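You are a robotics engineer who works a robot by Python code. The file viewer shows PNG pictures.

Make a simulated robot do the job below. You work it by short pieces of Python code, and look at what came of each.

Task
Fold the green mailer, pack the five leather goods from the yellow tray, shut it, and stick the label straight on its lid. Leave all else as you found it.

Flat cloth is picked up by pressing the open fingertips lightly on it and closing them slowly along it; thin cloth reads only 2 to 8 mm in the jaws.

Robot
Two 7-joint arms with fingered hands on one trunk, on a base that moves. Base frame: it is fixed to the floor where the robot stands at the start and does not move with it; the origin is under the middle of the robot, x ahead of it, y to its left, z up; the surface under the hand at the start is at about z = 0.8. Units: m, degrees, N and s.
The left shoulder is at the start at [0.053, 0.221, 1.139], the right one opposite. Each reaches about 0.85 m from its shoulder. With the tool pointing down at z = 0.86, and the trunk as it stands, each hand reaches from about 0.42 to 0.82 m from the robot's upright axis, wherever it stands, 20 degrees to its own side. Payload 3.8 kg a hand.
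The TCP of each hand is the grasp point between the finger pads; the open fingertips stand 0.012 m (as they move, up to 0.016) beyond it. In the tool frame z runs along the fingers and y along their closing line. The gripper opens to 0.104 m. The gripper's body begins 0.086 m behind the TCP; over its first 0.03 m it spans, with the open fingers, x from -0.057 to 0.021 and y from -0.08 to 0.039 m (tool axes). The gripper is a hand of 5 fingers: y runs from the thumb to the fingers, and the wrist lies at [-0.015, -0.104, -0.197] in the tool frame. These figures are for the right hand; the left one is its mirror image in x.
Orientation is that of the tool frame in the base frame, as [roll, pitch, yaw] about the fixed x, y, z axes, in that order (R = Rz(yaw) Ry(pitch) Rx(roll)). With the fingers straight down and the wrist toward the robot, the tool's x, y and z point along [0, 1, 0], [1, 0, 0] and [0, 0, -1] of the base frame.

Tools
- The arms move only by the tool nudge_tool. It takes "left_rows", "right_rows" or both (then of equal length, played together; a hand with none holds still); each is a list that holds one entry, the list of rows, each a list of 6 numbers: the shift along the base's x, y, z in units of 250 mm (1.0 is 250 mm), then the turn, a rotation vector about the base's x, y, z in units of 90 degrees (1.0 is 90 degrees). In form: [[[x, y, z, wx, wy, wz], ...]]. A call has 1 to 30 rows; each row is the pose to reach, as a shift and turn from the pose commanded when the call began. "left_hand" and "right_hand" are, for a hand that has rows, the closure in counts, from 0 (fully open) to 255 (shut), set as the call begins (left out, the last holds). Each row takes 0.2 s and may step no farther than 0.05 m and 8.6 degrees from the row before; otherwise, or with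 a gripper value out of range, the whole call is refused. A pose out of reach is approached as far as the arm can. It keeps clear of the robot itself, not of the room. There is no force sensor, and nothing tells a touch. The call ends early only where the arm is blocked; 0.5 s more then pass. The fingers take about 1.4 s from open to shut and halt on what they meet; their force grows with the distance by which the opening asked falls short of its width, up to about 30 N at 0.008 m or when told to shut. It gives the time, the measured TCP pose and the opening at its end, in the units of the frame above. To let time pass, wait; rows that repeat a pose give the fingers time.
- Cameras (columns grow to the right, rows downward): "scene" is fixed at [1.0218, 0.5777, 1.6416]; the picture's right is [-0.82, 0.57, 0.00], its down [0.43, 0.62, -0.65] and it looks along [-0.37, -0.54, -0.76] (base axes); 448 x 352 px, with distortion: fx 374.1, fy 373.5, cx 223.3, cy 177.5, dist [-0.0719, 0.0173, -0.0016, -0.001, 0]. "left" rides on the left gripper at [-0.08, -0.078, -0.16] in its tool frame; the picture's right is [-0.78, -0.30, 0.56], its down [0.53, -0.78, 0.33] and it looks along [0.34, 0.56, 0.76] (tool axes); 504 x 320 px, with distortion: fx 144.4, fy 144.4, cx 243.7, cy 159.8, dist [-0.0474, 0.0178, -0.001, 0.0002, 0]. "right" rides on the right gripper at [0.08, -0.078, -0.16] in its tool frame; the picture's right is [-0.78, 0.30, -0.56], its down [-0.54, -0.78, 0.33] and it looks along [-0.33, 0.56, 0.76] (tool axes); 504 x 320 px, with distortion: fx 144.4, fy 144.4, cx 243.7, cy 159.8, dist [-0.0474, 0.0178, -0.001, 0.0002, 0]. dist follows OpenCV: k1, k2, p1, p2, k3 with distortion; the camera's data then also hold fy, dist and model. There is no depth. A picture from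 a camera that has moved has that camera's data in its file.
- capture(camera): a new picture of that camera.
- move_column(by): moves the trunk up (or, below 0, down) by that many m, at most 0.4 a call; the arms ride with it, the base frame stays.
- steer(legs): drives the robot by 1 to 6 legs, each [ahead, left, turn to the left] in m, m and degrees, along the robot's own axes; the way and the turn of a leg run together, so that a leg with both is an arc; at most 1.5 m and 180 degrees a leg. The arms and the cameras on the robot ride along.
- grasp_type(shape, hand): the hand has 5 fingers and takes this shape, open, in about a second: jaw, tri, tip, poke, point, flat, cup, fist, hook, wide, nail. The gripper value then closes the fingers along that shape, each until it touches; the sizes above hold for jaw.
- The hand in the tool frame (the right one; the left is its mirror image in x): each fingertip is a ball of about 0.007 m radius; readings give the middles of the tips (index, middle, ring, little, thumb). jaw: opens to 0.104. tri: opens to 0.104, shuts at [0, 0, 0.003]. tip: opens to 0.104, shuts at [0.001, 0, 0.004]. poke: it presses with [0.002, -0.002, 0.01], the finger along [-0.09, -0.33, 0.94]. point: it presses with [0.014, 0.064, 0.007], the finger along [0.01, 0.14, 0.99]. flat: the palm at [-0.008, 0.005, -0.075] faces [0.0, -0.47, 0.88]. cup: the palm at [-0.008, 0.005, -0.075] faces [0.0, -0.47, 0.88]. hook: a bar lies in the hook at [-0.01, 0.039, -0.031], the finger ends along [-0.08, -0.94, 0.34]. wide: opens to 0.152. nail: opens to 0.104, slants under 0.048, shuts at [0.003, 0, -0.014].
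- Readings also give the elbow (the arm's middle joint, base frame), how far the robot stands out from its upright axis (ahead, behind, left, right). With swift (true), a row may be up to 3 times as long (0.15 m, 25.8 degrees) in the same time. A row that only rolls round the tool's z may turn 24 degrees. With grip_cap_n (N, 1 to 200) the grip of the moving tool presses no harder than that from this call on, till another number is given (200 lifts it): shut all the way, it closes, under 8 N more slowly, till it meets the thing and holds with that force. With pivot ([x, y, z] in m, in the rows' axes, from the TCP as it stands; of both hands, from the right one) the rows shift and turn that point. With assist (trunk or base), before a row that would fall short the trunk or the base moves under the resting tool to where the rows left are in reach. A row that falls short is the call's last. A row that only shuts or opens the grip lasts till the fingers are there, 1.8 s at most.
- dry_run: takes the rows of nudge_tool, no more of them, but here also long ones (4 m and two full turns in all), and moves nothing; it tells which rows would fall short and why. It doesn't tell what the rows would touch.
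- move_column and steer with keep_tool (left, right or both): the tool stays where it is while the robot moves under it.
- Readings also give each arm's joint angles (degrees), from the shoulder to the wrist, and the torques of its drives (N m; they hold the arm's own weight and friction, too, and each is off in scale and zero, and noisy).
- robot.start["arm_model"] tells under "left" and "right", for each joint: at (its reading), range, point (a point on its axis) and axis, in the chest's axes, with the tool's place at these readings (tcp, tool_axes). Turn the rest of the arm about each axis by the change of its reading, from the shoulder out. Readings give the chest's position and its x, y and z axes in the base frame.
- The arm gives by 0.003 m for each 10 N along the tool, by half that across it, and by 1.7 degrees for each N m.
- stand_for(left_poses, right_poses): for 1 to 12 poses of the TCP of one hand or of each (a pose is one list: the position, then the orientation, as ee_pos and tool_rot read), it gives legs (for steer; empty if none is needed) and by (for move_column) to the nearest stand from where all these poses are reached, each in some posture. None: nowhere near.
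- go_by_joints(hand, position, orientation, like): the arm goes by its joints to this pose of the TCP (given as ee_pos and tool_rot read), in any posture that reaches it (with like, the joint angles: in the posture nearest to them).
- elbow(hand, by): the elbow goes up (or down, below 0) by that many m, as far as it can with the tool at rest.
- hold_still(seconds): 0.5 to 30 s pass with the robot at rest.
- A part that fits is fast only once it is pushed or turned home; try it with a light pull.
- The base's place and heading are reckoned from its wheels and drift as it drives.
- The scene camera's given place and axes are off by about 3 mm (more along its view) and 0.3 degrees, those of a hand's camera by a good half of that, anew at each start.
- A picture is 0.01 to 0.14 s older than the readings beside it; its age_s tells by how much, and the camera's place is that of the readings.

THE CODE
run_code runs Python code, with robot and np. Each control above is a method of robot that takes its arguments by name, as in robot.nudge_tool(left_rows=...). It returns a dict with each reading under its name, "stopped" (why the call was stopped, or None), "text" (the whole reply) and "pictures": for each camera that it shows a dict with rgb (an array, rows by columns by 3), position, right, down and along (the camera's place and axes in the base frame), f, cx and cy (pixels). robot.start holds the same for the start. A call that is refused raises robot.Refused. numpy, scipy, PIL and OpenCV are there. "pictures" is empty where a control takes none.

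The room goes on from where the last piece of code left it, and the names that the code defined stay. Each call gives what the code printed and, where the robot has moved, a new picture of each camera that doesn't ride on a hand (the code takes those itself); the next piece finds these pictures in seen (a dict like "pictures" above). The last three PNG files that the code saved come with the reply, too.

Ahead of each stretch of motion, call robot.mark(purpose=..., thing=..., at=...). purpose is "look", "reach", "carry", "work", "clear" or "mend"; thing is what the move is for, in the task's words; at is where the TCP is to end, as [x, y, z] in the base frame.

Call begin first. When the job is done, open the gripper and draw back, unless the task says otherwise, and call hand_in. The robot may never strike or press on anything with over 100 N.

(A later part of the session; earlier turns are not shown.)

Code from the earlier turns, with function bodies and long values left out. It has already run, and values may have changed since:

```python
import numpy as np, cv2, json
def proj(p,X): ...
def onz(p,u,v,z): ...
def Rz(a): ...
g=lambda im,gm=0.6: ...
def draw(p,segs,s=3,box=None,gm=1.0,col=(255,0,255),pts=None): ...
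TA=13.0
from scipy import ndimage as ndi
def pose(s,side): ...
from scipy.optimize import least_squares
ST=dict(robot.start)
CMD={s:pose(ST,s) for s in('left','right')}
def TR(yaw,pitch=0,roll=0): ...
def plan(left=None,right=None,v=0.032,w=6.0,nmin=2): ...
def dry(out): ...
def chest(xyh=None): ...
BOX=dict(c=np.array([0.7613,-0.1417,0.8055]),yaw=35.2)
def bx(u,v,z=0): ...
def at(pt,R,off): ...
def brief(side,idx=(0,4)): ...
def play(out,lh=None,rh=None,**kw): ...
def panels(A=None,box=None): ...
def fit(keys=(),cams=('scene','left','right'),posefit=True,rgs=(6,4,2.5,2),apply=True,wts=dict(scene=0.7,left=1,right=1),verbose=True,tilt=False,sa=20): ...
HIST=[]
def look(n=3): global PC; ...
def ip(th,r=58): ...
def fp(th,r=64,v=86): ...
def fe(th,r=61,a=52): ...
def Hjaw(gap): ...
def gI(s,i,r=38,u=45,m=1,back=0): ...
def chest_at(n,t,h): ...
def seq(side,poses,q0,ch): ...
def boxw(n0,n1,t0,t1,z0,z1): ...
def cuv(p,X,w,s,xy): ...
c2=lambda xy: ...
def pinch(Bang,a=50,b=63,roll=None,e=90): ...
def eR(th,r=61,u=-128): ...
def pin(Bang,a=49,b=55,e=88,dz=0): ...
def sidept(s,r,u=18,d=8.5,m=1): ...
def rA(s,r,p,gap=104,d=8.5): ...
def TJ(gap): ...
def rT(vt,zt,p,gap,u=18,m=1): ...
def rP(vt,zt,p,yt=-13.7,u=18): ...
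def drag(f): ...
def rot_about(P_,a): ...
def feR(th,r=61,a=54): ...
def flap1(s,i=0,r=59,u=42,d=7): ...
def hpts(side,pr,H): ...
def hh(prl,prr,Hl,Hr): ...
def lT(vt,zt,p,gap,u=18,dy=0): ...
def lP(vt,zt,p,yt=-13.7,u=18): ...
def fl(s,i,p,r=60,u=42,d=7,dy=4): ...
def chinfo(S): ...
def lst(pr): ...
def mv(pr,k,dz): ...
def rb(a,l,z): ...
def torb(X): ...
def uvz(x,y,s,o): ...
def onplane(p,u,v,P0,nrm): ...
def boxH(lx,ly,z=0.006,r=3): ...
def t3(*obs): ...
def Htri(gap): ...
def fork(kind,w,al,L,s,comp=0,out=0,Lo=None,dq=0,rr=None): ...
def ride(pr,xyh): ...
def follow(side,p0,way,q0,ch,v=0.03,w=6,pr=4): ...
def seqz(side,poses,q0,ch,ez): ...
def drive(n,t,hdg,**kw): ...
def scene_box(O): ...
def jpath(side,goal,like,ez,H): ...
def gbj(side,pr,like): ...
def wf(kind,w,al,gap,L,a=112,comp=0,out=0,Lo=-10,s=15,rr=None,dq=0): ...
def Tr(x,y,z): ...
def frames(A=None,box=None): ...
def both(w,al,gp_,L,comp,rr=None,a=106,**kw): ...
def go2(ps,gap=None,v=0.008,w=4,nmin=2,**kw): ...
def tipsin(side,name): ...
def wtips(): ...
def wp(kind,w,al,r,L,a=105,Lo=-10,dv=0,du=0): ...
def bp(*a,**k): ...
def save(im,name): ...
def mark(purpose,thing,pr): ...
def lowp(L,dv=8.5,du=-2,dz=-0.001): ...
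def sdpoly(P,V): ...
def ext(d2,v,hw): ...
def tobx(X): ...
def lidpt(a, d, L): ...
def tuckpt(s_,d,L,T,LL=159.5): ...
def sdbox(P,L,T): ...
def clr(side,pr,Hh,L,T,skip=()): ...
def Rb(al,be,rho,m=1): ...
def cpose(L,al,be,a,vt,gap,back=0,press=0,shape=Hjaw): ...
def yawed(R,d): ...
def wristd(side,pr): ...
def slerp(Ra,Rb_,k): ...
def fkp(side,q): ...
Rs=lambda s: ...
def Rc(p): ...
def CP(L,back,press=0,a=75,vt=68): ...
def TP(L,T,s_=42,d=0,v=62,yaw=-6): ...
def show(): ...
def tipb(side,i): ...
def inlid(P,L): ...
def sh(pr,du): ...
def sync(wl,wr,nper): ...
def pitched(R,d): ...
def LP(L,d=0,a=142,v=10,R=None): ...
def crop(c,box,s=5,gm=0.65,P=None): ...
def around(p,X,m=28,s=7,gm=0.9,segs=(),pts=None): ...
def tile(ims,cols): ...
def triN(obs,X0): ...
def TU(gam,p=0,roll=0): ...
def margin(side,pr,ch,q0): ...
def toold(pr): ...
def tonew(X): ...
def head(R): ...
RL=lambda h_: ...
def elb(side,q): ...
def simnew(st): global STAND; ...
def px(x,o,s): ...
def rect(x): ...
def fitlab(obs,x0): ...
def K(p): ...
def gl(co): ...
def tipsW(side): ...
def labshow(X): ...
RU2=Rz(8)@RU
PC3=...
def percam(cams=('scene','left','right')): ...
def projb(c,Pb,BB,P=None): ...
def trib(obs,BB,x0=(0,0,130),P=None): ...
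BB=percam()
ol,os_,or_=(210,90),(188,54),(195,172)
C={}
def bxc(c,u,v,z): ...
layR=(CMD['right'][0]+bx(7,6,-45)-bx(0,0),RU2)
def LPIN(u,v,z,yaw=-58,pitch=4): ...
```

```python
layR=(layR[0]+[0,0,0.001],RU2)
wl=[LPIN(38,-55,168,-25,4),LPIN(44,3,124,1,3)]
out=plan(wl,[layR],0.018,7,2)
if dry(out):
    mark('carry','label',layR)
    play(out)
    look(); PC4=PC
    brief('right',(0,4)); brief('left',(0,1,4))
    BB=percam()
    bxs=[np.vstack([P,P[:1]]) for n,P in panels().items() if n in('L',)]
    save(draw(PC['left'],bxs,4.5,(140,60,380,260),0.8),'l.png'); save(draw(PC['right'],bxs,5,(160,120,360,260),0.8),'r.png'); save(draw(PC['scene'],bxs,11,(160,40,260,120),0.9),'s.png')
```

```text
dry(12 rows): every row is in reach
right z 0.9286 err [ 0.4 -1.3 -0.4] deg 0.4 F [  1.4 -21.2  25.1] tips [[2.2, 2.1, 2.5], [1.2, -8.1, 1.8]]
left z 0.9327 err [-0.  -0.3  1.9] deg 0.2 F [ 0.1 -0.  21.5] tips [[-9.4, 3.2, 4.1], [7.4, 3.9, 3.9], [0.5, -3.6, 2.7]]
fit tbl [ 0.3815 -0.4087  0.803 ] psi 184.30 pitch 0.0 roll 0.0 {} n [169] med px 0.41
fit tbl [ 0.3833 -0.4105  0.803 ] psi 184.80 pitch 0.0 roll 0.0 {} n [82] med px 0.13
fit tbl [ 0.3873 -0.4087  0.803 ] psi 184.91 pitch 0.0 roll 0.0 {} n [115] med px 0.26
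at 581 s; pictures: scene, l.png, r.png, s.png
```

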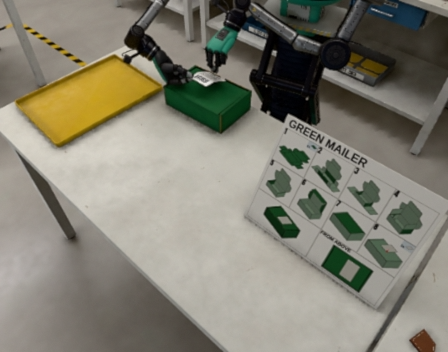

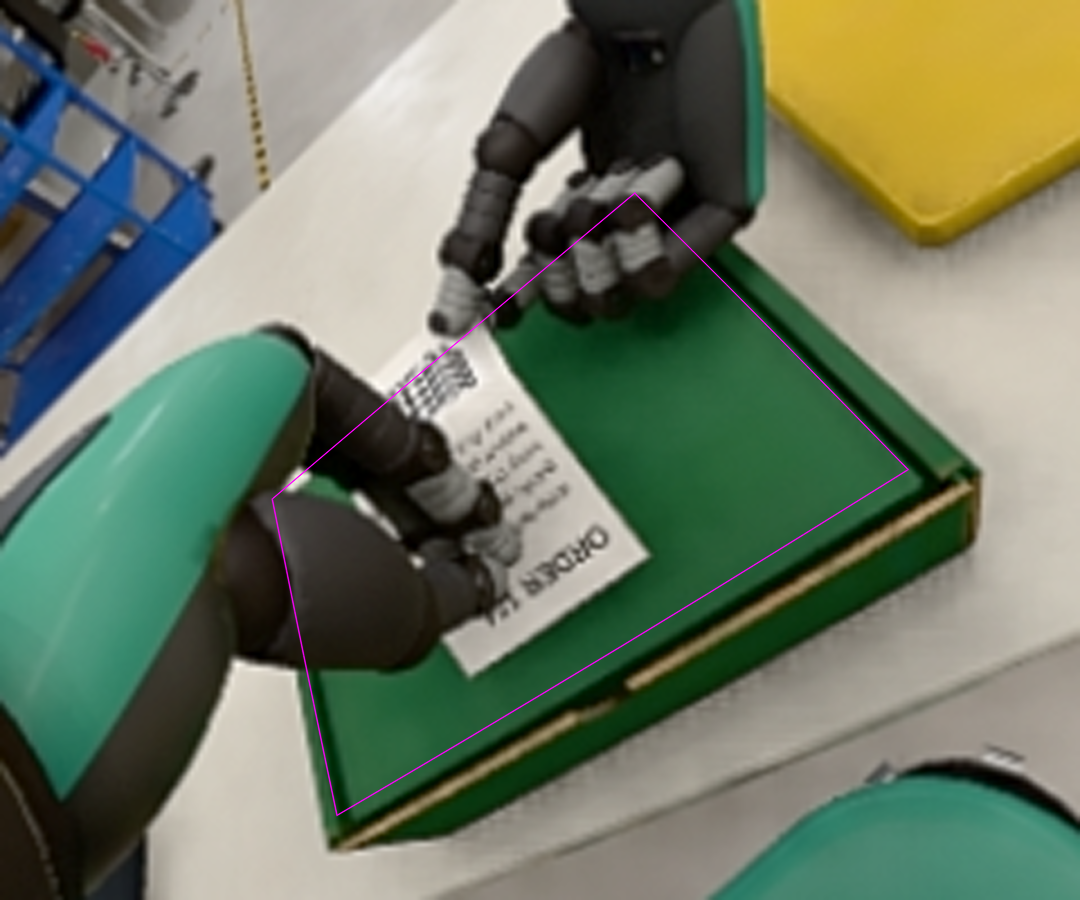

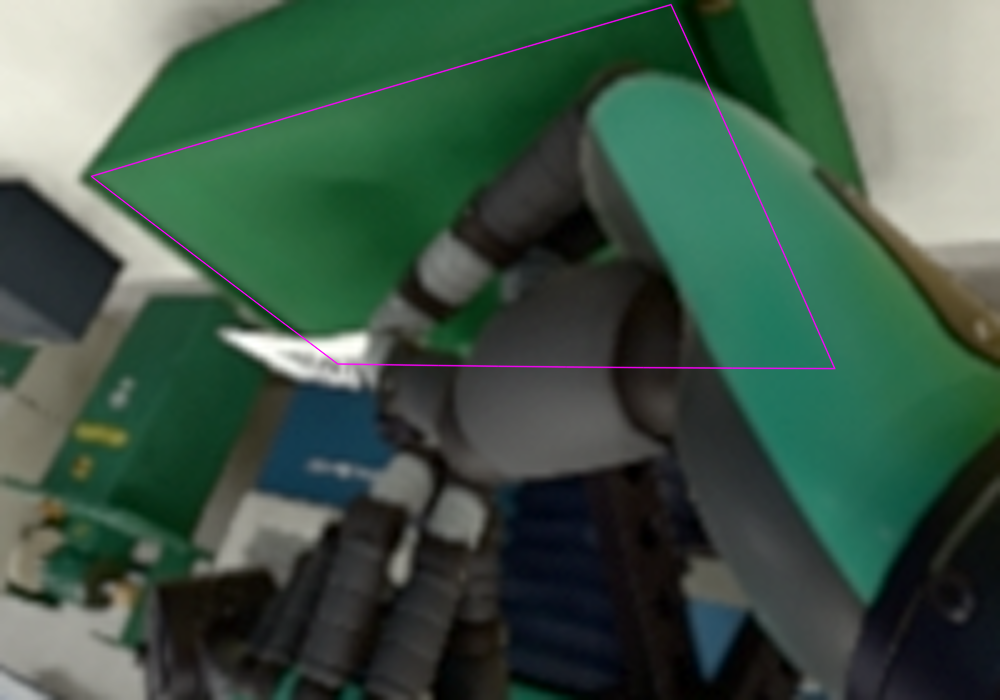

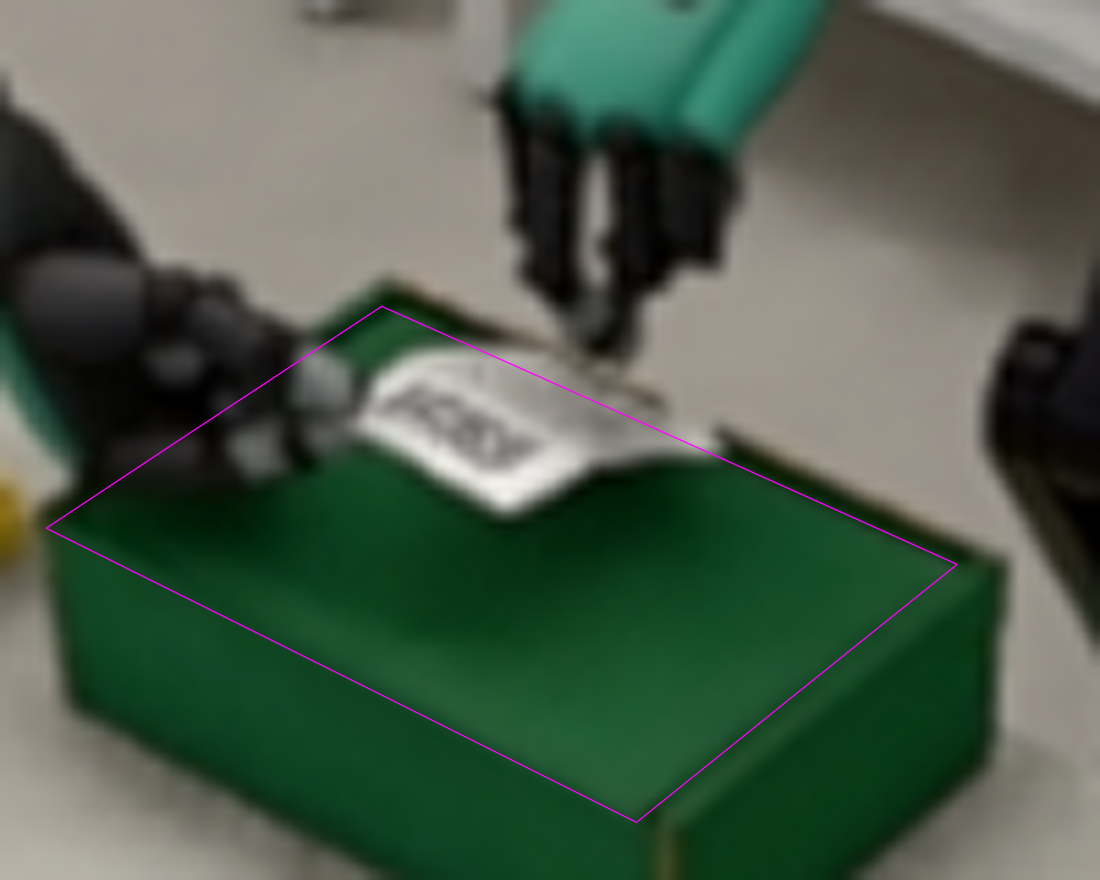

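```python
o4=(140,60)
dR=pose(HIST[-1][0],'right')[0]-pose(HIST[-2][0],'right')[0]
for k,a,b in(('NR',(835,168),(650,555)),('NL',(922,590),(470,678))):
    p0=dict(PC3['left']); p0['position']=p0['position']+dR
    X,e=triN([(p0,px(a,ol,13)),(PC4['left'],px(b,o4,4.5))],bx(50,0,95)); print(k,((X-BB['left']['c'])@Rz(BB['left']['yaw'])*1000).round(1),round(e,2))
def onzb(c,uv,z,P=None): X=onz((P or PC)[c],*uv,BB[c]['c'][2]+z/1000); return ((X-BB[c]['c'])@Rz(BB[c]['yaw'])*1000).round(1)
print(onzb('left',px((650,555),o4,4.5),97),onzb('left',px((470,678),o4,4.5),91),onzb('left',px((487,325),o4,4.5),127))
print(onzb('scene',px((505,522),(160,40),11),128),onzb('scene',px((735,457),(160,40),11),91),onzb('right',px((215,330),(160,120),5),128))
def ortho(c,z=76,u=(-100,100),v=(-135,135),s=4,P=None,gm=0.8):
    U,V=np.meshgrid(np.arange(u[0],u[1],1/s),np.arange(v[0],v[1],1/s),indexing='ij'); Zz=z(U) if callable(z) else np.full(U.shape,z)
    uv=projb(c,np.c_[U.ravel(),V.ravel(),Zz.ravel()],BB,P).reshape(U.shape+(2,)).astype(np.float32)
    return cv2.remap(g((P or PC)[c]['rgb'],gm),uv[...,0],uv[...,1],cv2.INTER_CUBIC)
save(ortho('left',75),'l.png')
print([tipb('left',i).round(1) for i in (0,1,4)])
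```

```text
NR [58.4 41.6 93.3] 0.37
NL [ 58.3 -35.1  86.6] 0.44
[59.6 42.3 97. ] [ 59.5 -32.7  91. ] [-30.1  40.2 127. ]
[-51.1 -39.5 128. ] [ 57.1 -39.2  91. ] [-44.2 -42.  128. ]
[array([ 46.8,  11.3, 125.8]), array([ 45. ,  -5.4, 126. ]), array([ 53. ,   1. , 126.8])]
at 581 s; pictures: l.png
```

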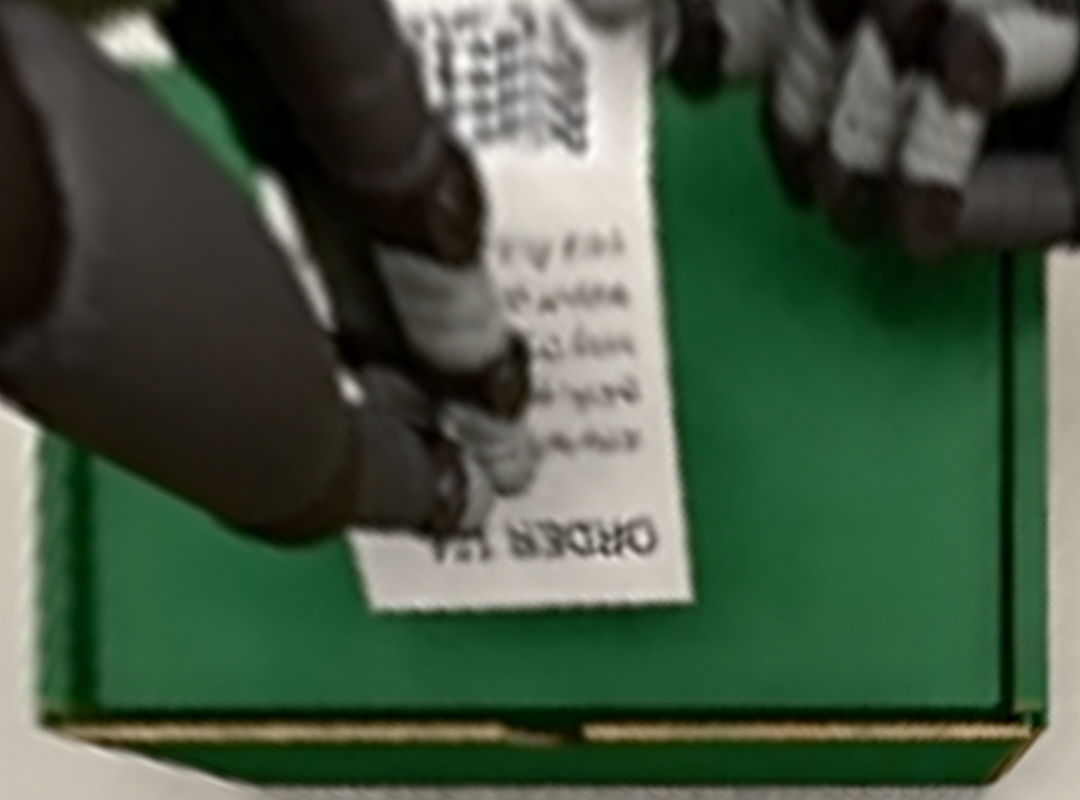

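```python
l0=CMD['left']; r0=CMD['right']; dv_=lambda u,v,z: bx(u,v,z)-bx(0,0)
wl=[(l0[0]+dv_(0,0,-22),l0[1]),(l0[0]+dv_(0,0,-34),l0[1]),(l0[0]+dv_(0,0,-45),l0[1])]
wr=[(r0[0]+dv_(0,0,0),r0[1]),(r0[0]+dv_(0.7,0,0),r0[1]),(r0[0]+dv_(4,0,0),r0[1])]
out=sync(wl,wr,[3,3,4])
mark('work','label',wl[-1])
play(out)
look(); PC5=PC
brief('right',(0,4)); brief('left',(0,1,4)); print([tipb('left',i).round(1) for i in (0,1,4)])
BB=percam()
save(ortho('left',75),'l.png'); save(crop('right',(160,120,360,260),5,0.8),'r.png'); save(crop('scene',(160,40,260,120),11,0.9),'s.png')
```

```text
right z 0.9289 err [-1.4 -0.8 -0.1] deg 0.4 F [  1.8 -21.   25.6] tips [[2.2, 2.1, 2.5], [0.1, -7.7, 2.5]]
left z 0.8903 err [ 0.7 -0.5  4.5] deg 0.1 F [-1.   2.5 18.2] tips [[-8.3, 3.7, 3.9], [7.4, 3.9, 3.9], [0.5, -3.6, 2.7]]
[array([45.7, 10.7, 83.6]), array([44.4, -5. , 83.6]), array([52.4,  1.4, 84.4])]
fit tbl [ 0.3814 -0.4089  0.803 ] psi 184.18 pitch 0.0 roll 0.0 {} n [177] med px 0.36
fit tbl [ 0.3849 -0.4097  0.803 ] psi 184.92 pitch 0.0 roll 0.0 {} n [66] med px 0.07
fit tbl [ 0.3867 -0.4091  0.803 ] psi 184.86 pitch 0.0 roll 0.0 {} n [120] med px 0.18
at 584 s; pictures: scene, l.png, r.png, s.png
```

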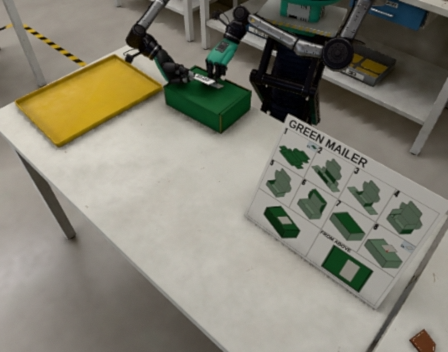

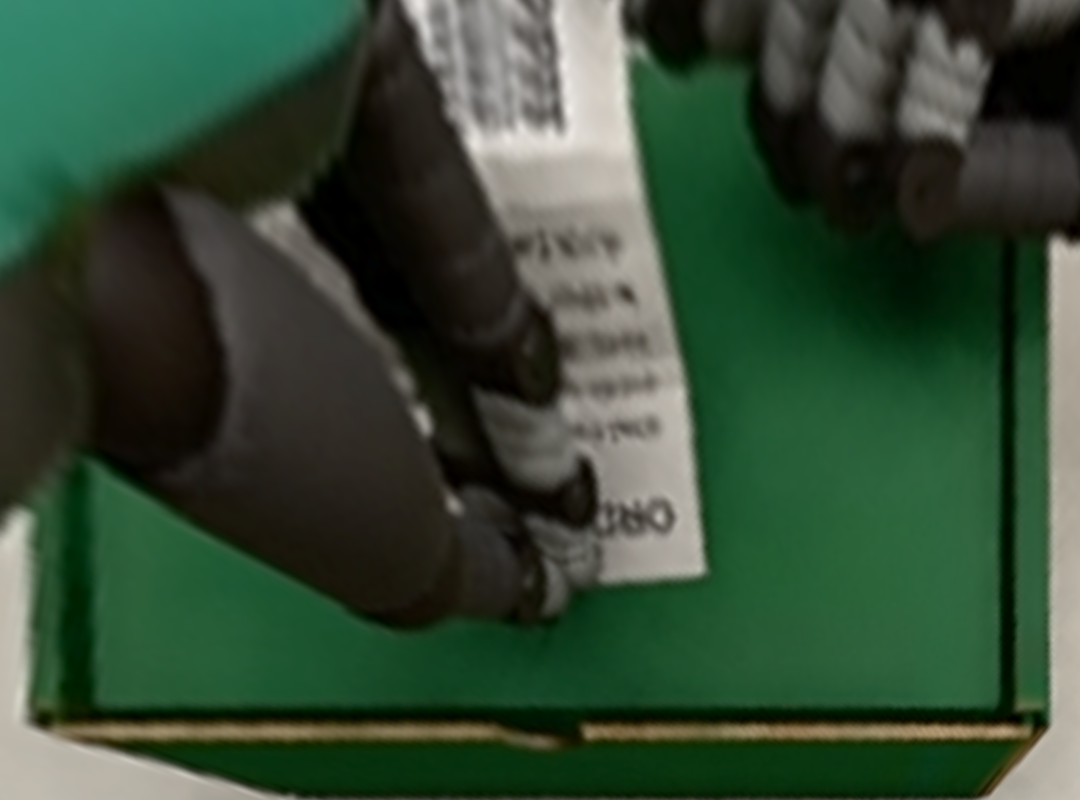

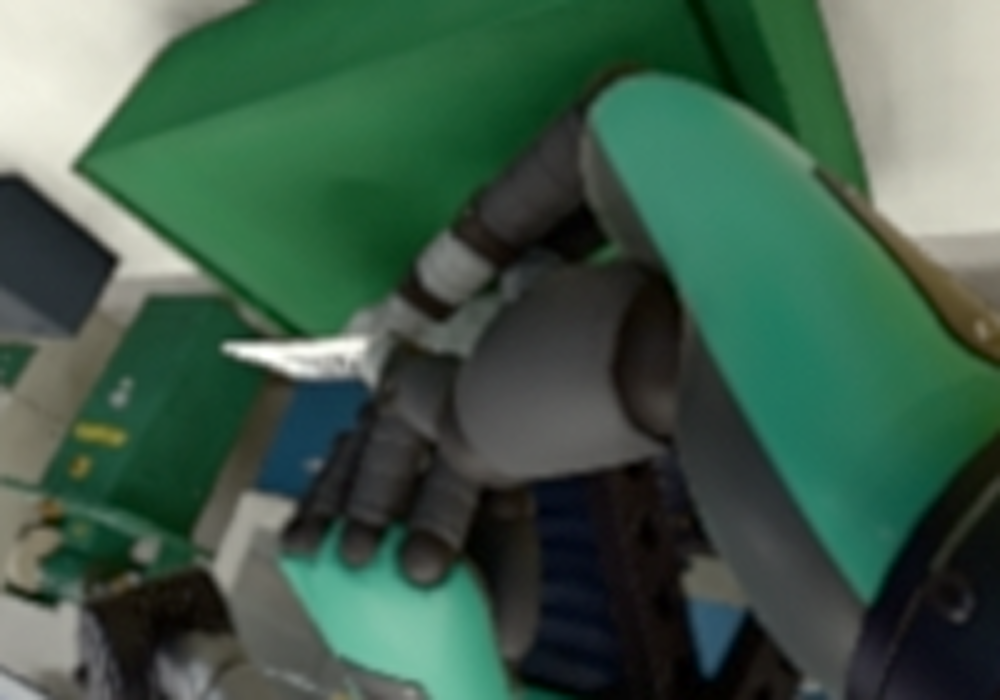

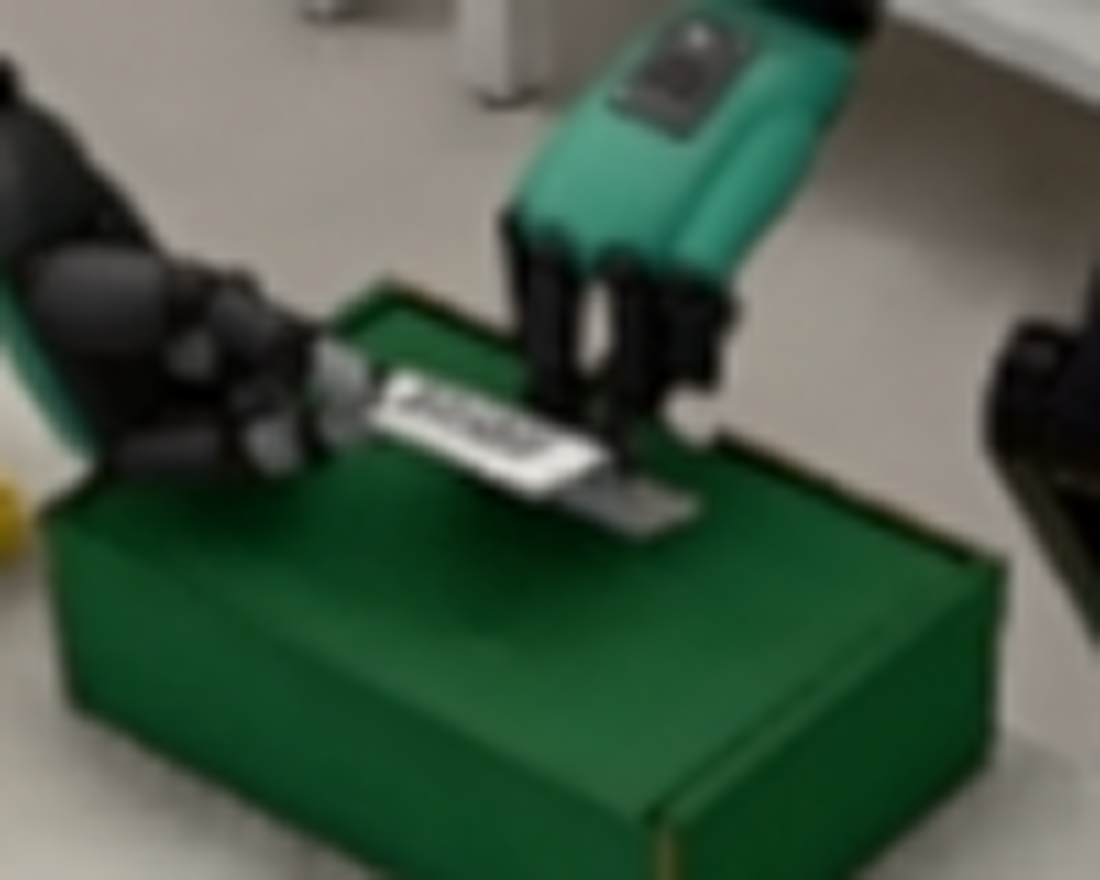

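```python
save(crop('scene',(195,65,235,97),26,0.8),'s.png'); save(crop('left',(225,115,305,195),12,0.8),'l.png'); save(crop('right',(195,165,275,215),12,0.6),'r.png')
print([((PC[c]['position']-BB[c]['c'])@Rz(BB[c]['yaw'])*1000).round(0) for c in PC])
```

```text
[array([-788., -694.,  834.]), array([139.,  76., 239.]), array([-162.,  155.,  203.])]
at 584 s; pictures: s.png, l.png, r.png
```

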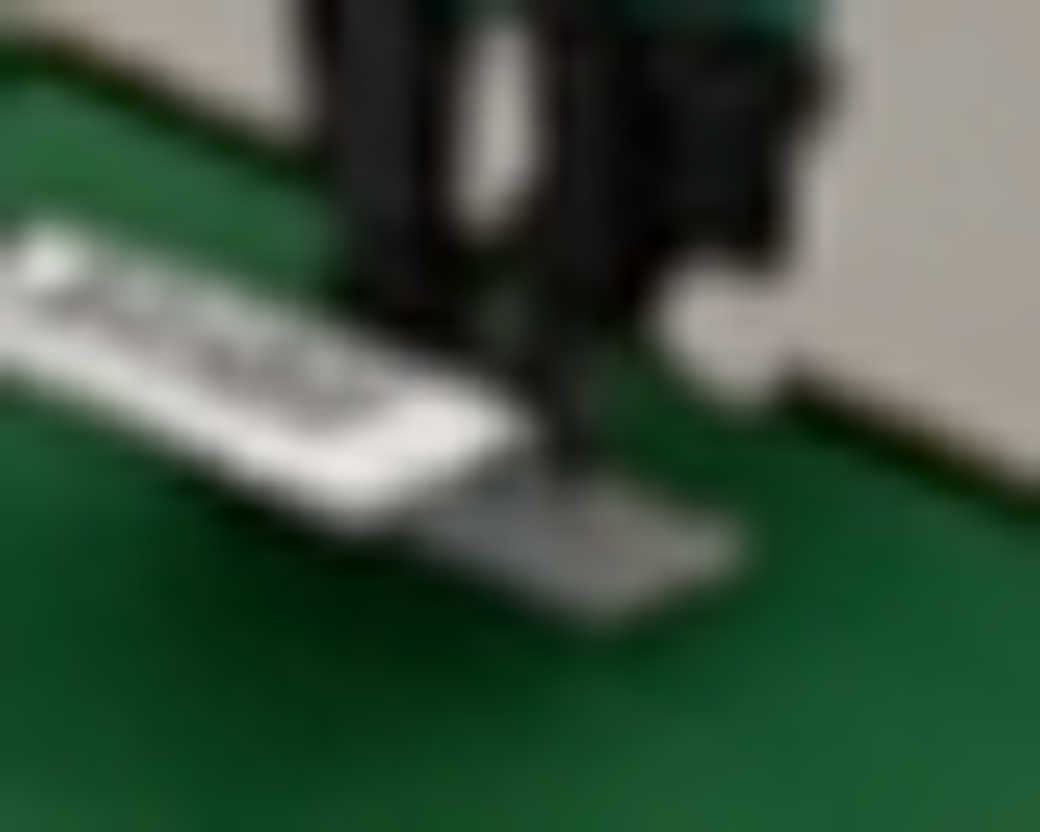

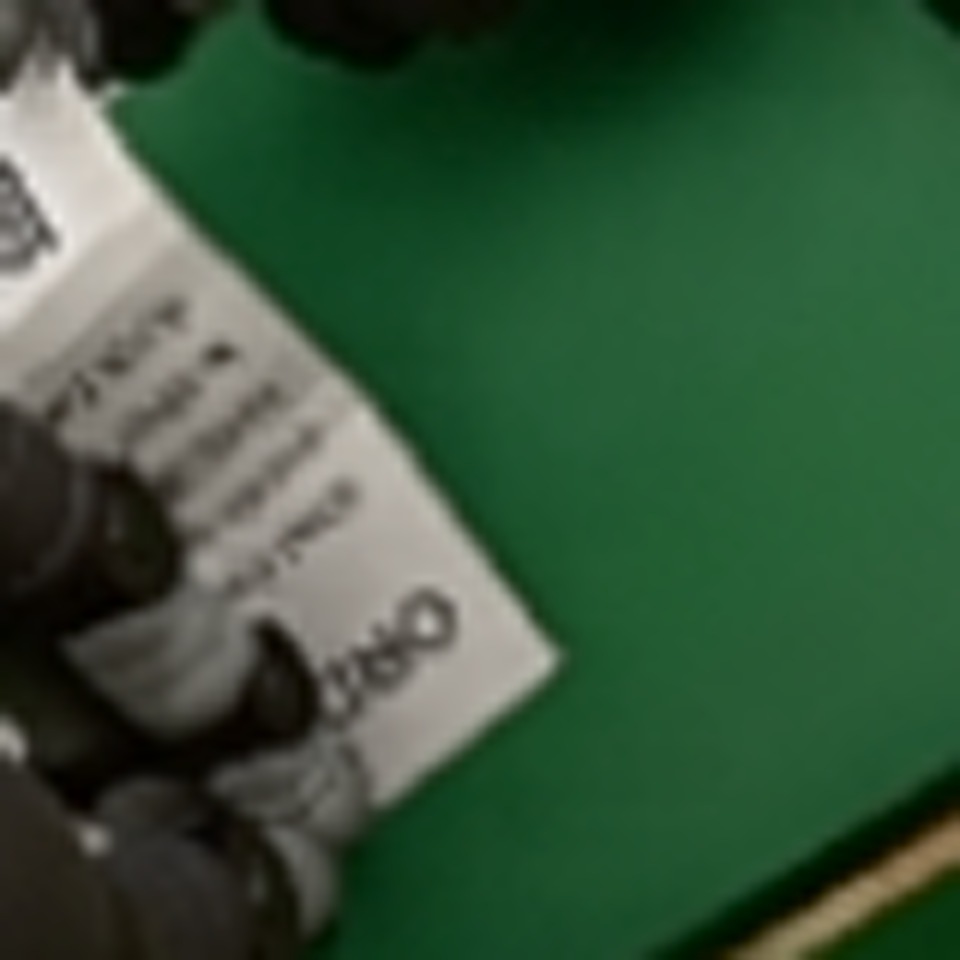

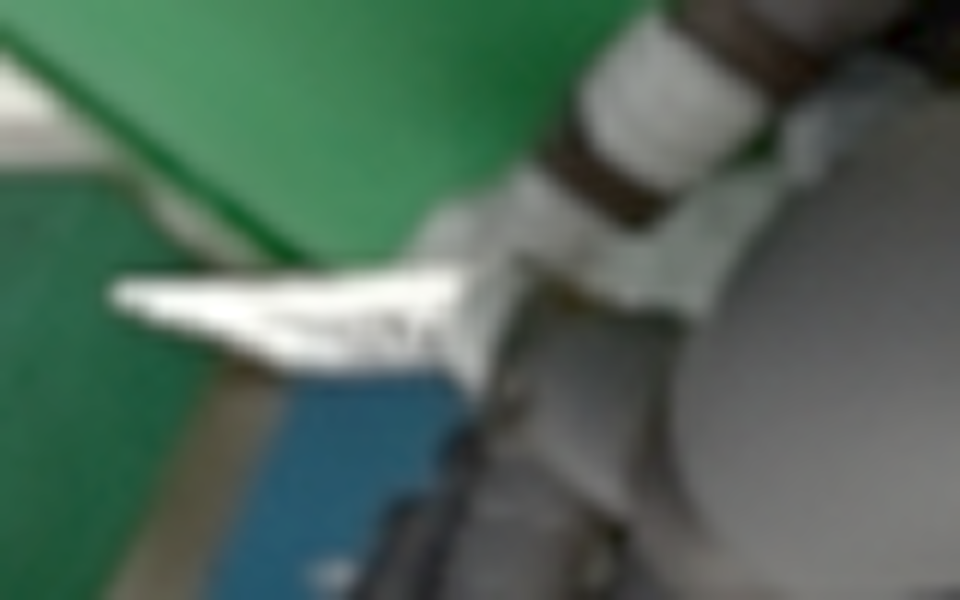

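```python
for z in (76.5,81):
    print(z,'left NR',onzb('left',px((567,655),(225,115),12),z),'edge',onzb('left',px((378,812),(225,115),12),76.5),'kinkR',onzb('left',px((345,378),(225,115),12),z+1))
    print('  scene NL',onzb('scene',px((765,540),(195,65),26),z),'kinkL',onzb('scene',px((600,635),(195,65),26),z+1))
print('FL',trib([('scene',px((355,535),(195,65),26)),('right',px((100,290),(195,165),12))],BB),tipb('right',0),tipb('right',4))
```

```text
76.5 left NR [44.2 42.6 76.5] edge [46.8 15.2 76.5] kinkR [-6.5 36.  77.5]
  scene NL [ 49.2 -35.1  76.5] kinkL [ 18.6 -32.1  77.5]
81 left NR [46.8 43.6 81. ] edge [46.8 15.2 76.5] kinkR [-2.5 37.2 82. ]
  scene NL [ 44.2 -39.   81. ] kinkL [ 13.8 -36.   82. ]
FL (array([-37.8, -41.2, 131.8]), array([ 0.3, -0.9, -0.1, -0.5])) [-33.229   29.3299 123.8044] [-31.254   30.0441 133.6044]
at 584 s; pictures: none, as the robot has not moved
```

```python
look(10); BB=percam()
def edgepts(c,P0,P1,n=12,z=76.5,rg=5,P=None):
    P0=np.array(P0,float);P1=np.array(P1,float); d=(P1-P0)/np.linalg.norm(P1-P0); nv=np.array([d[1],-d[0]]); s=np.arange(-rg,rg,0.1); o=[]
    for k in np.linspace(0,1,n):
        Q_=P0+(P1-P0)*k+s[:,None]*nv; zz=z(Q_[:,0]) if callable(z) else np.full(len(s),z)
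        uv=projb(c,np.c_[Q_,zz],BB,P).astype(np.float32); pr=cv2.remap((P or PC)[c]['rgb'].astype(np.float32),uv[None,:,0],uv[None,:,1],cv2.INTER_CUBIC)[0]@np.float32([.3,.59,.11])
        gr=np.abs(ndi.gaussian_filter1d(pr,6,order=1)); w=np.maximum(gr-0.5*gr.max(),0); o.append((Q_*w[:,None]).sum(0)/w.sum())
    return np.array(o)
E1=edgepts('left',(46.5,18),(44.6,39)); print(E1.round(1).tolist(),np.degrees(np.arctan(np.polyfit(E1[:,1],E1[:,0],1)[0])))
E2=edgepts('left',(41,42),(-2,36.5),16); print(E2.round(1).tolist(),np.degrees(np.arctan(np.polyfit(E2[:7,0],E2[:7,1],1)[0])),np.degrees(np.arctan(np.polyfit(E2[8:,0],E2[8:,1],1)[0])))
E3=edgepts('left',(78,-90),(78,100),12,z=75,rg=4); print(E3.round(1).tolist())
save(ortho('left',76.5,u=(-40,90),v=(-40,130),s=6),'l.png')
```

```text
fit tbl [ 0.3815 -0.4088  0.803 ] psi 184.21 pitch 0.0 roll 0.0 {} n [179] med px 0.35
fit tbl [ 0.3849 -0.4096  0.803 ] psi 184.93 pitch 0.0 roll 0.0 {} n [69] med px 0.08
fit tbl [ 0.3867 -0.4091  0.803 ] psi 184.86 pitch 0.0 roll 0.0 {} n [116] med px 0.19
[[46.5, 18.0], [46.4, 19.9], [46.0, 21.8], [46.0, 23.7], [45.9, 25.6], [45.8, 27.6], [45.6, 29.5], [45.2, 31.4], [45.2, 33.3], [45.1, 35.2], [45.0, 37.1], [44.8, 39.0]] -4.523533014067389
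[[41.1, 41.3], [38.2, 40.9], [35.3, 40.8], [32.5, 40.4], [29.6, 40.0], [26.7, 39.8], [23.8, 39.5], [21.0, 39.1], [18.1, 38.9], [15.2, 38.6], [12.4, 38.2], [9.5, 38.1], [6.6, 37.9], [3.7, 37.4], [0.9, 37.0], [-2.0, 36.7]] 5.896989636460413 6.10799735341995
[[80.8, -90.0], [80.9, -72.7], [80.8, -55.5], [80.8, -38.2], [80.8, -20.9], [76.7, -3.6], [80.9, 13.6], [81.0, 30.9], [80.9, 48.2], [80.9, 65.5], [80.9, 82.7], [81.0, 100.0]]
at 589 s; pictures: l.png
```

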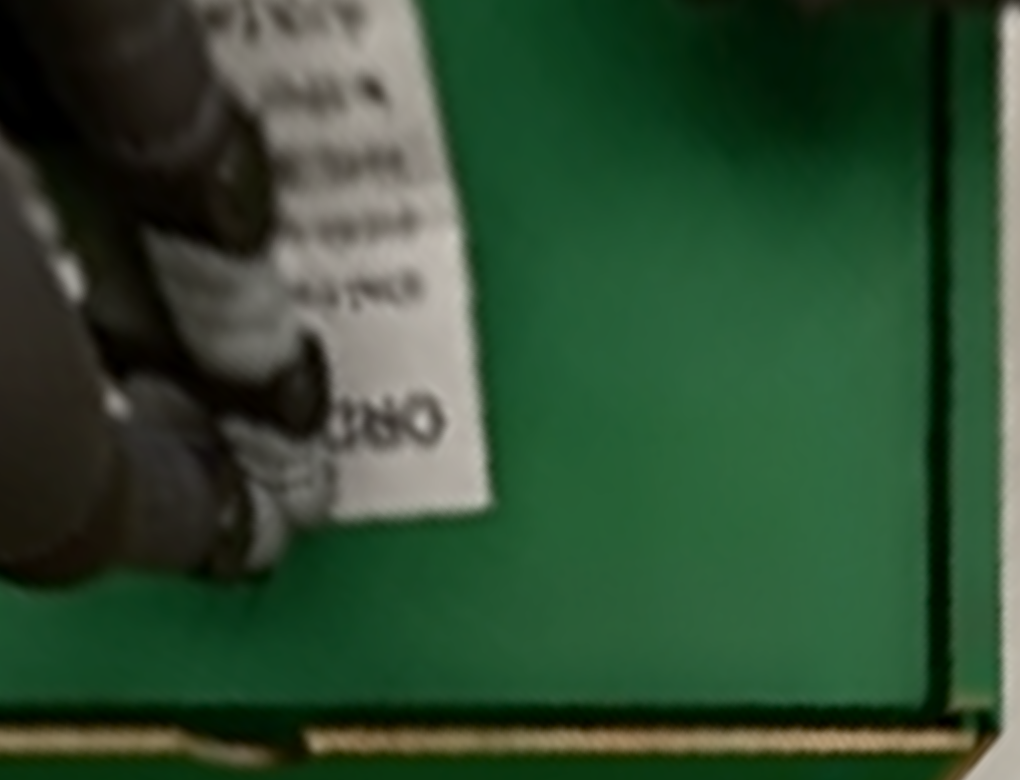

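```python
l0=CMD['left']; r0=CMD['right']
wl=[(l0[0]+dv_(0,0,4),l0[1]),(l0[0]+dv_(2,0,12),l0[1])]
wr=[(r0[0]+dv_(3,0,0),r0[1]),(r0[0]+dv_(9,0,0),r0[1])]
mark('mend','label',wl[-1])
play(sync(wl,wr,[2,3]))
look(6); PC6=PC
brief('right',(0,4)); brief('left',(0,1,4)); print([tipb('left',i).round(1) for i in (0,1,4)])
BB=percam()
save(ortho('left',76.5,u=(-60,90),v=(-60,130),s=5),'l.png'); save(crop('right',(195,165,275,215),12,0.6),'r.png'); save(crop('scene',(185,60,240,100),18,0.8),'s.png')
```

```text
right z 0.9286 err [-0.6 -1.  -0.4] deg 0.4 F [  2.1 -20.9  25.1] tips [[2.2, 2.1, 2.5], [1.2, -8.5, 1.9]]
left z 0.8992 err [-0.8 -1.2  1.4] deg 0.1 F [ 2.   0.3 21.3] tips [[-9.3, 2.9, 4.3], [7.4, 3.9, 3.9], [0.5, -3.6, 2.7]]
[array([50.2, 11.8, 92.1]), array([48.1, -4.8, 92.5]), array([56.1,  1.6, 93.3])]
fit tbl [ 0.3814 -0.4089  0.803 ] psi 184.18 pitch 0.0 roll 0.0 {} n [178] med px 0.37
fit tbl [ 0.3832 -0.4105  0.803 ] psi 184.95 pitch 0.0 roll 0.0 {} n [79] med px 0.12
fit tbl [ 0.3869 -0.4095  0.803 ] psi 184.86 pitch 0.0 roll 0.0 {} n [127] med px 0.17
at 592 s; pictures: scene, l.png, r.png, s.png
```

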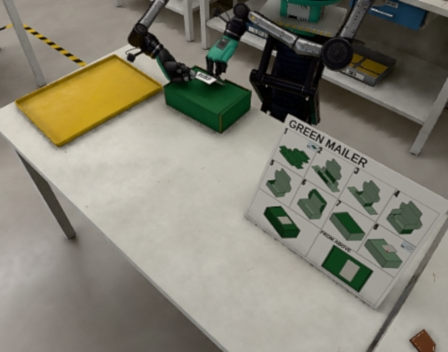

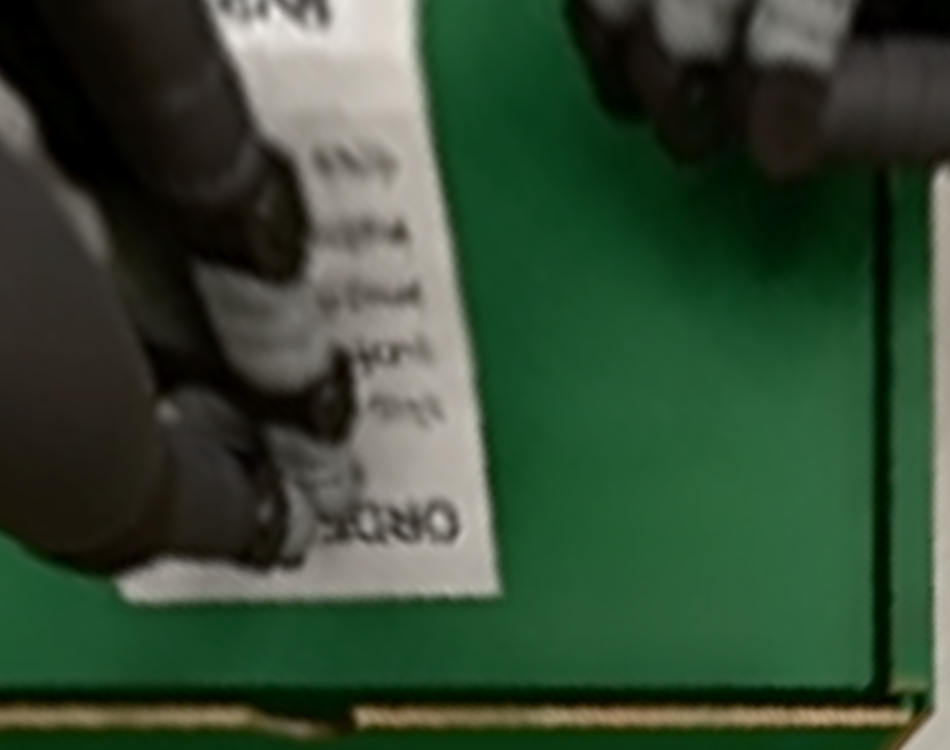

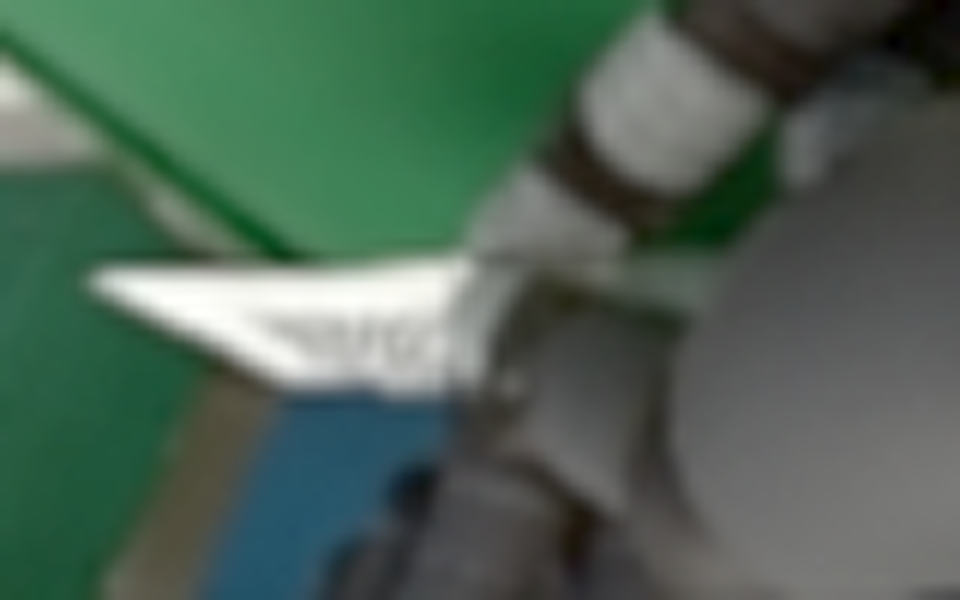

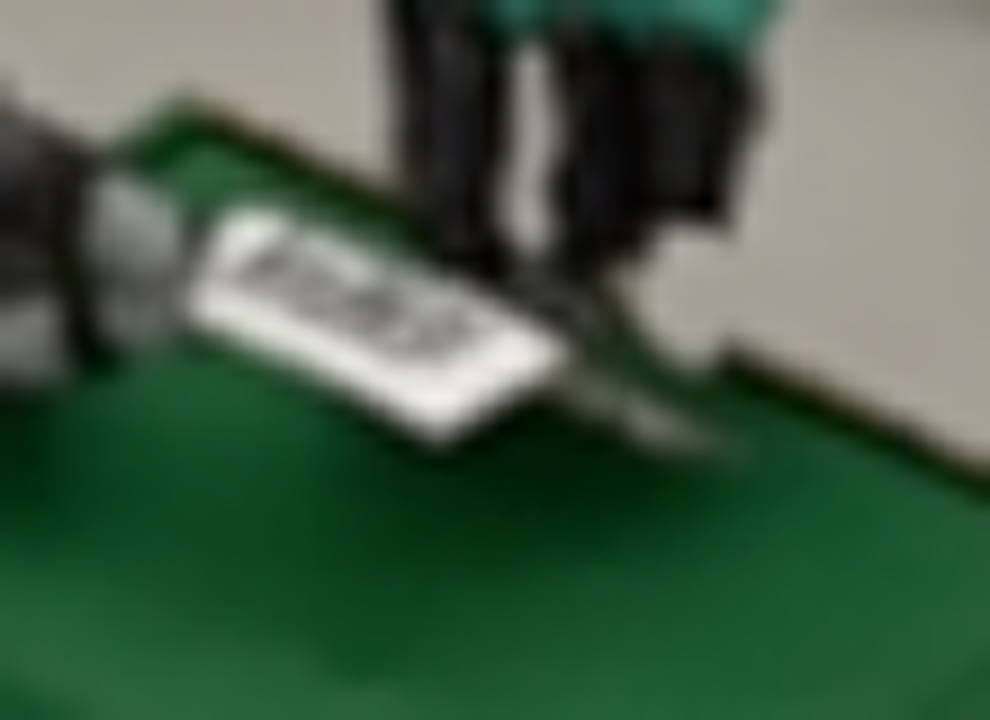

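```python
l0=CMD['left']; r0=CMD['right']; piv=bx(50,3,0)
def rotabout(pr,piv,d): return (piv+Rz(d)@(pr[0]-piv),Rz(d)@pr[1])
r1=rotabout(r0,piv,-4.3); r1=(r1[0]+dv_(-0.5,-2,0),r1[1]); print(tobx(r0[0]),tobx(r1[0]))
wl=[(l0[0]+dv_(-1,0,0),l0[1]),(l0[0]+dv_(-1,0,-6),l0[1]),(l0[0]+dv_(-1,0,-12),l0[1])]
out=sync(wl,[r1,r1,r1],[3,2,3])
if dry(out):
    mark('mend','label',wl[-1])
    play(out)
    look(6); PC7=PC
    brief('right',(0,4)); brief('left',(0,1,4)); print([tipb('left',i).round(1) for i in (0,1,4)])
    BB=percam()
    save(ortho('left',76.5,u=(-60,90),v=(-60,130),s=5),'l.png'); save(crop('scene',(185,60,240,100),18,0.8),'s.png')
```

```text
[-24.5604  32.0887 126.    ] [-22.6695  35.5973 126.    ]
dry(8 rows): every row is in reach
right z 0.9277 err [-1.7 -1.3 -1.3] deg 0.3 F [  1.2 -20.8  25.8] tips [[3.4, 3.5, 3.0], [-0.4, -9.8, 2.7]]
left z 0.8901 err [0.3 0.  4.3] deg 0.2 F [ 0.5  0.4 16.1] tips [[-8.0, 2.9, 3.6], [7.4, 3.9, 3.9], [0.5, -3.6, 2.7]]
[array([47.7,  9.7, 83.7]), array([45.6, -5.6, 83.4]), array([53.6,  0.8, 84.2])]
fit tbl [ 0.3814 -0.409   0.803 ] psi 184.05 pitch 0.0 roll 0.0 {} n [176] med px 0.40
fit tbl [ 0.3843 -0.4094  0.803 ] psi 184.96 pitch 0.0 roll 0.0 {} n [70] med px 0.10
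fit tbl [ 0.3862 -0.4082  0.803 ] psi 184.91 pitch 0.0 roll 0.0 {} n [126] med px 0.16
at 598 s; pictures: scene, l.png, s.png
```

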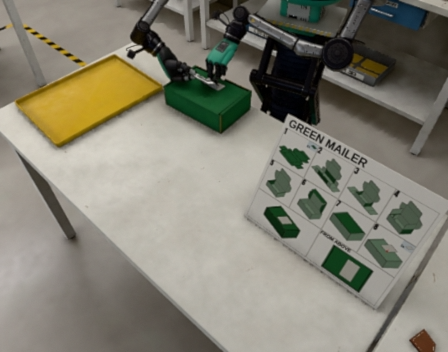

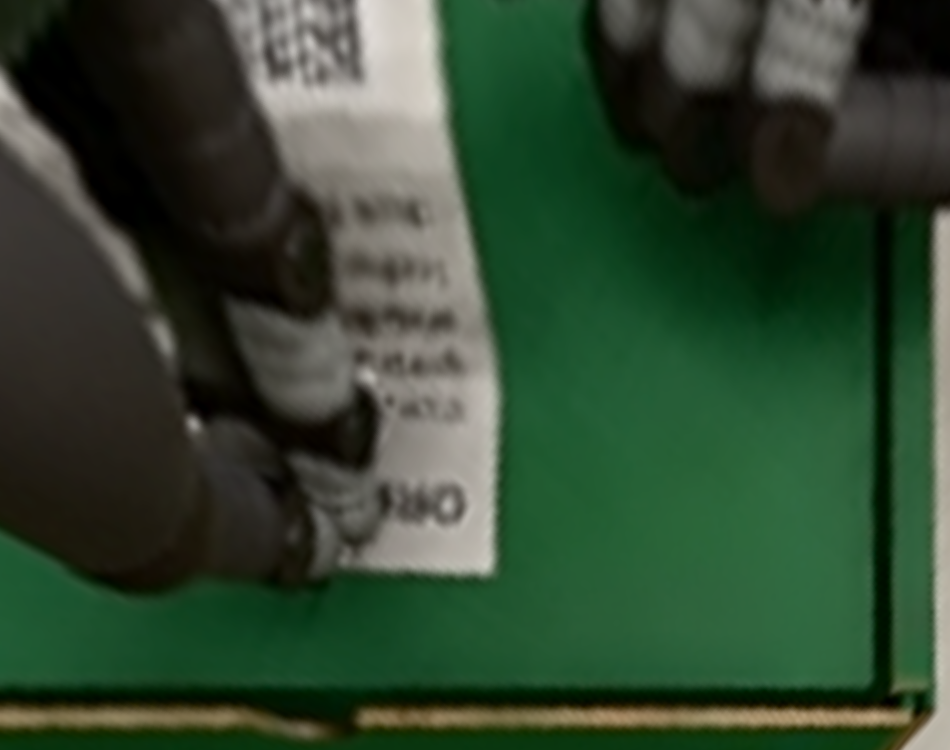

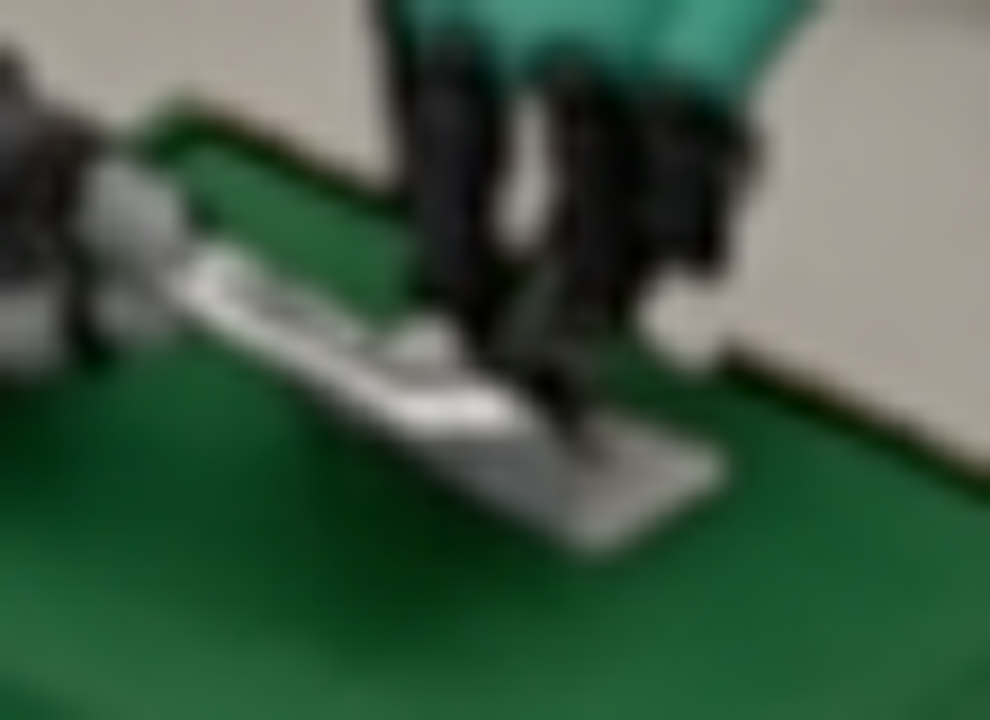

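```python
E1=edgepts('left',(54.3,14),(55,36)); print(E1[[0,-1]].round(1).tolist(),np.degrees(np.arctan(np.polyfit(E1[:,1],E1[:,0],1)[0])))
E2=edgepts('left',(51,39.2),(20,40),12); print(E2[[0,-1]].round(1).tolist(),np.degrees(np.arctan(np.polyfit(E2[:,0],E2[:,1],1)[0])))
print(onzb('scene',px((737,465),(185,60),18),76.5),onzb('scene',px((597,560),(185,60),18),77))
```

```text
[[53.7, 14.0], [54.8, 36.0]] 2.8382445152077227
[[51.0, 38.9], [20.0, 39.7]] -1.7034476264111165
[ 52.2 -39.4  76.5] [ 12. -38.  77.]
at 598 s; pictures: none, as the robot has not moved
```

```python
l0=CMD['left']; r0=CMD['right']; piv=bx(47,2,0)
l1=rotabout((l0[0]+dv_(0,0,1.5),l0[1]),piv,2.0); r1=rotabout(r0,piv,2.0)
mark('mend','label',l1)
play(sync([l1],[r1],[3]))
look(6); PC8=PC
brief('right',(0,4)); brief('left',(0,1,4)); BB=percam()
def measure():
    E1=edgepts('left',(54.3,16),(55,35)); print('near',E1[[0,-1]].round(1).tolist(),np.degrees(np.arctan(np.polyfit(E1[:,1],E1[:,0],1)[0])))
    E2=edgepts('left',(51,39.2),(20,39.5),12); print('right',E2[[0,-1]].round(1).tolist(),-np.degrees(np.arctan(np.polyfit(E2[:,0],E2[:,1],1)[0])))
measure()
save(ortho('left',76.5,u=(-60,90),v=(-60,130),s=5),'l.png'); save(crop('scene',(185,60,240,100),18,0.8),'s.png')
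```

```text
right z 0.9289 err [-0.5 -2.3 -0.1] deg 0.4 F [  1.1 -19.1  26.2] tips [[1.7, 2.4, 3.9], [-0.4, -9.8, 2.7]]
left z 0.8901 err [ 0.6 -0.2  2.8] deg 0.4 F [ 0.5  0.1 18.4] tips [[-8.0, 2.9, 3.6], [7.4, 3.9, 3.9], [0.5, -3.6, 2.7]]
fit tbl [ 0.382  -0.4081  0.803 ] psi 184.52 pitch 0.0 roll 0.0 {} n [177] med px 0.33
fit tbl [ 0.3863 -0.4077  0.803 ] psi 185.22 pitch 0.0 roll 0.0 {} n [68] med px 0.14
fit tbl [ 0.3861 -0.4089  0.803 ] psi 185.34 pitch 0.0 roll 0.0 {} n [123] med px 0.19
near [[54.2, 16.0], [54.8, 35.0]] 2.7208800578580985
right [[51.0, 39.2], [20.0, 39.7]] 1.1908082192347564
at 600 s; pictures: scene, l.png, s.png
```

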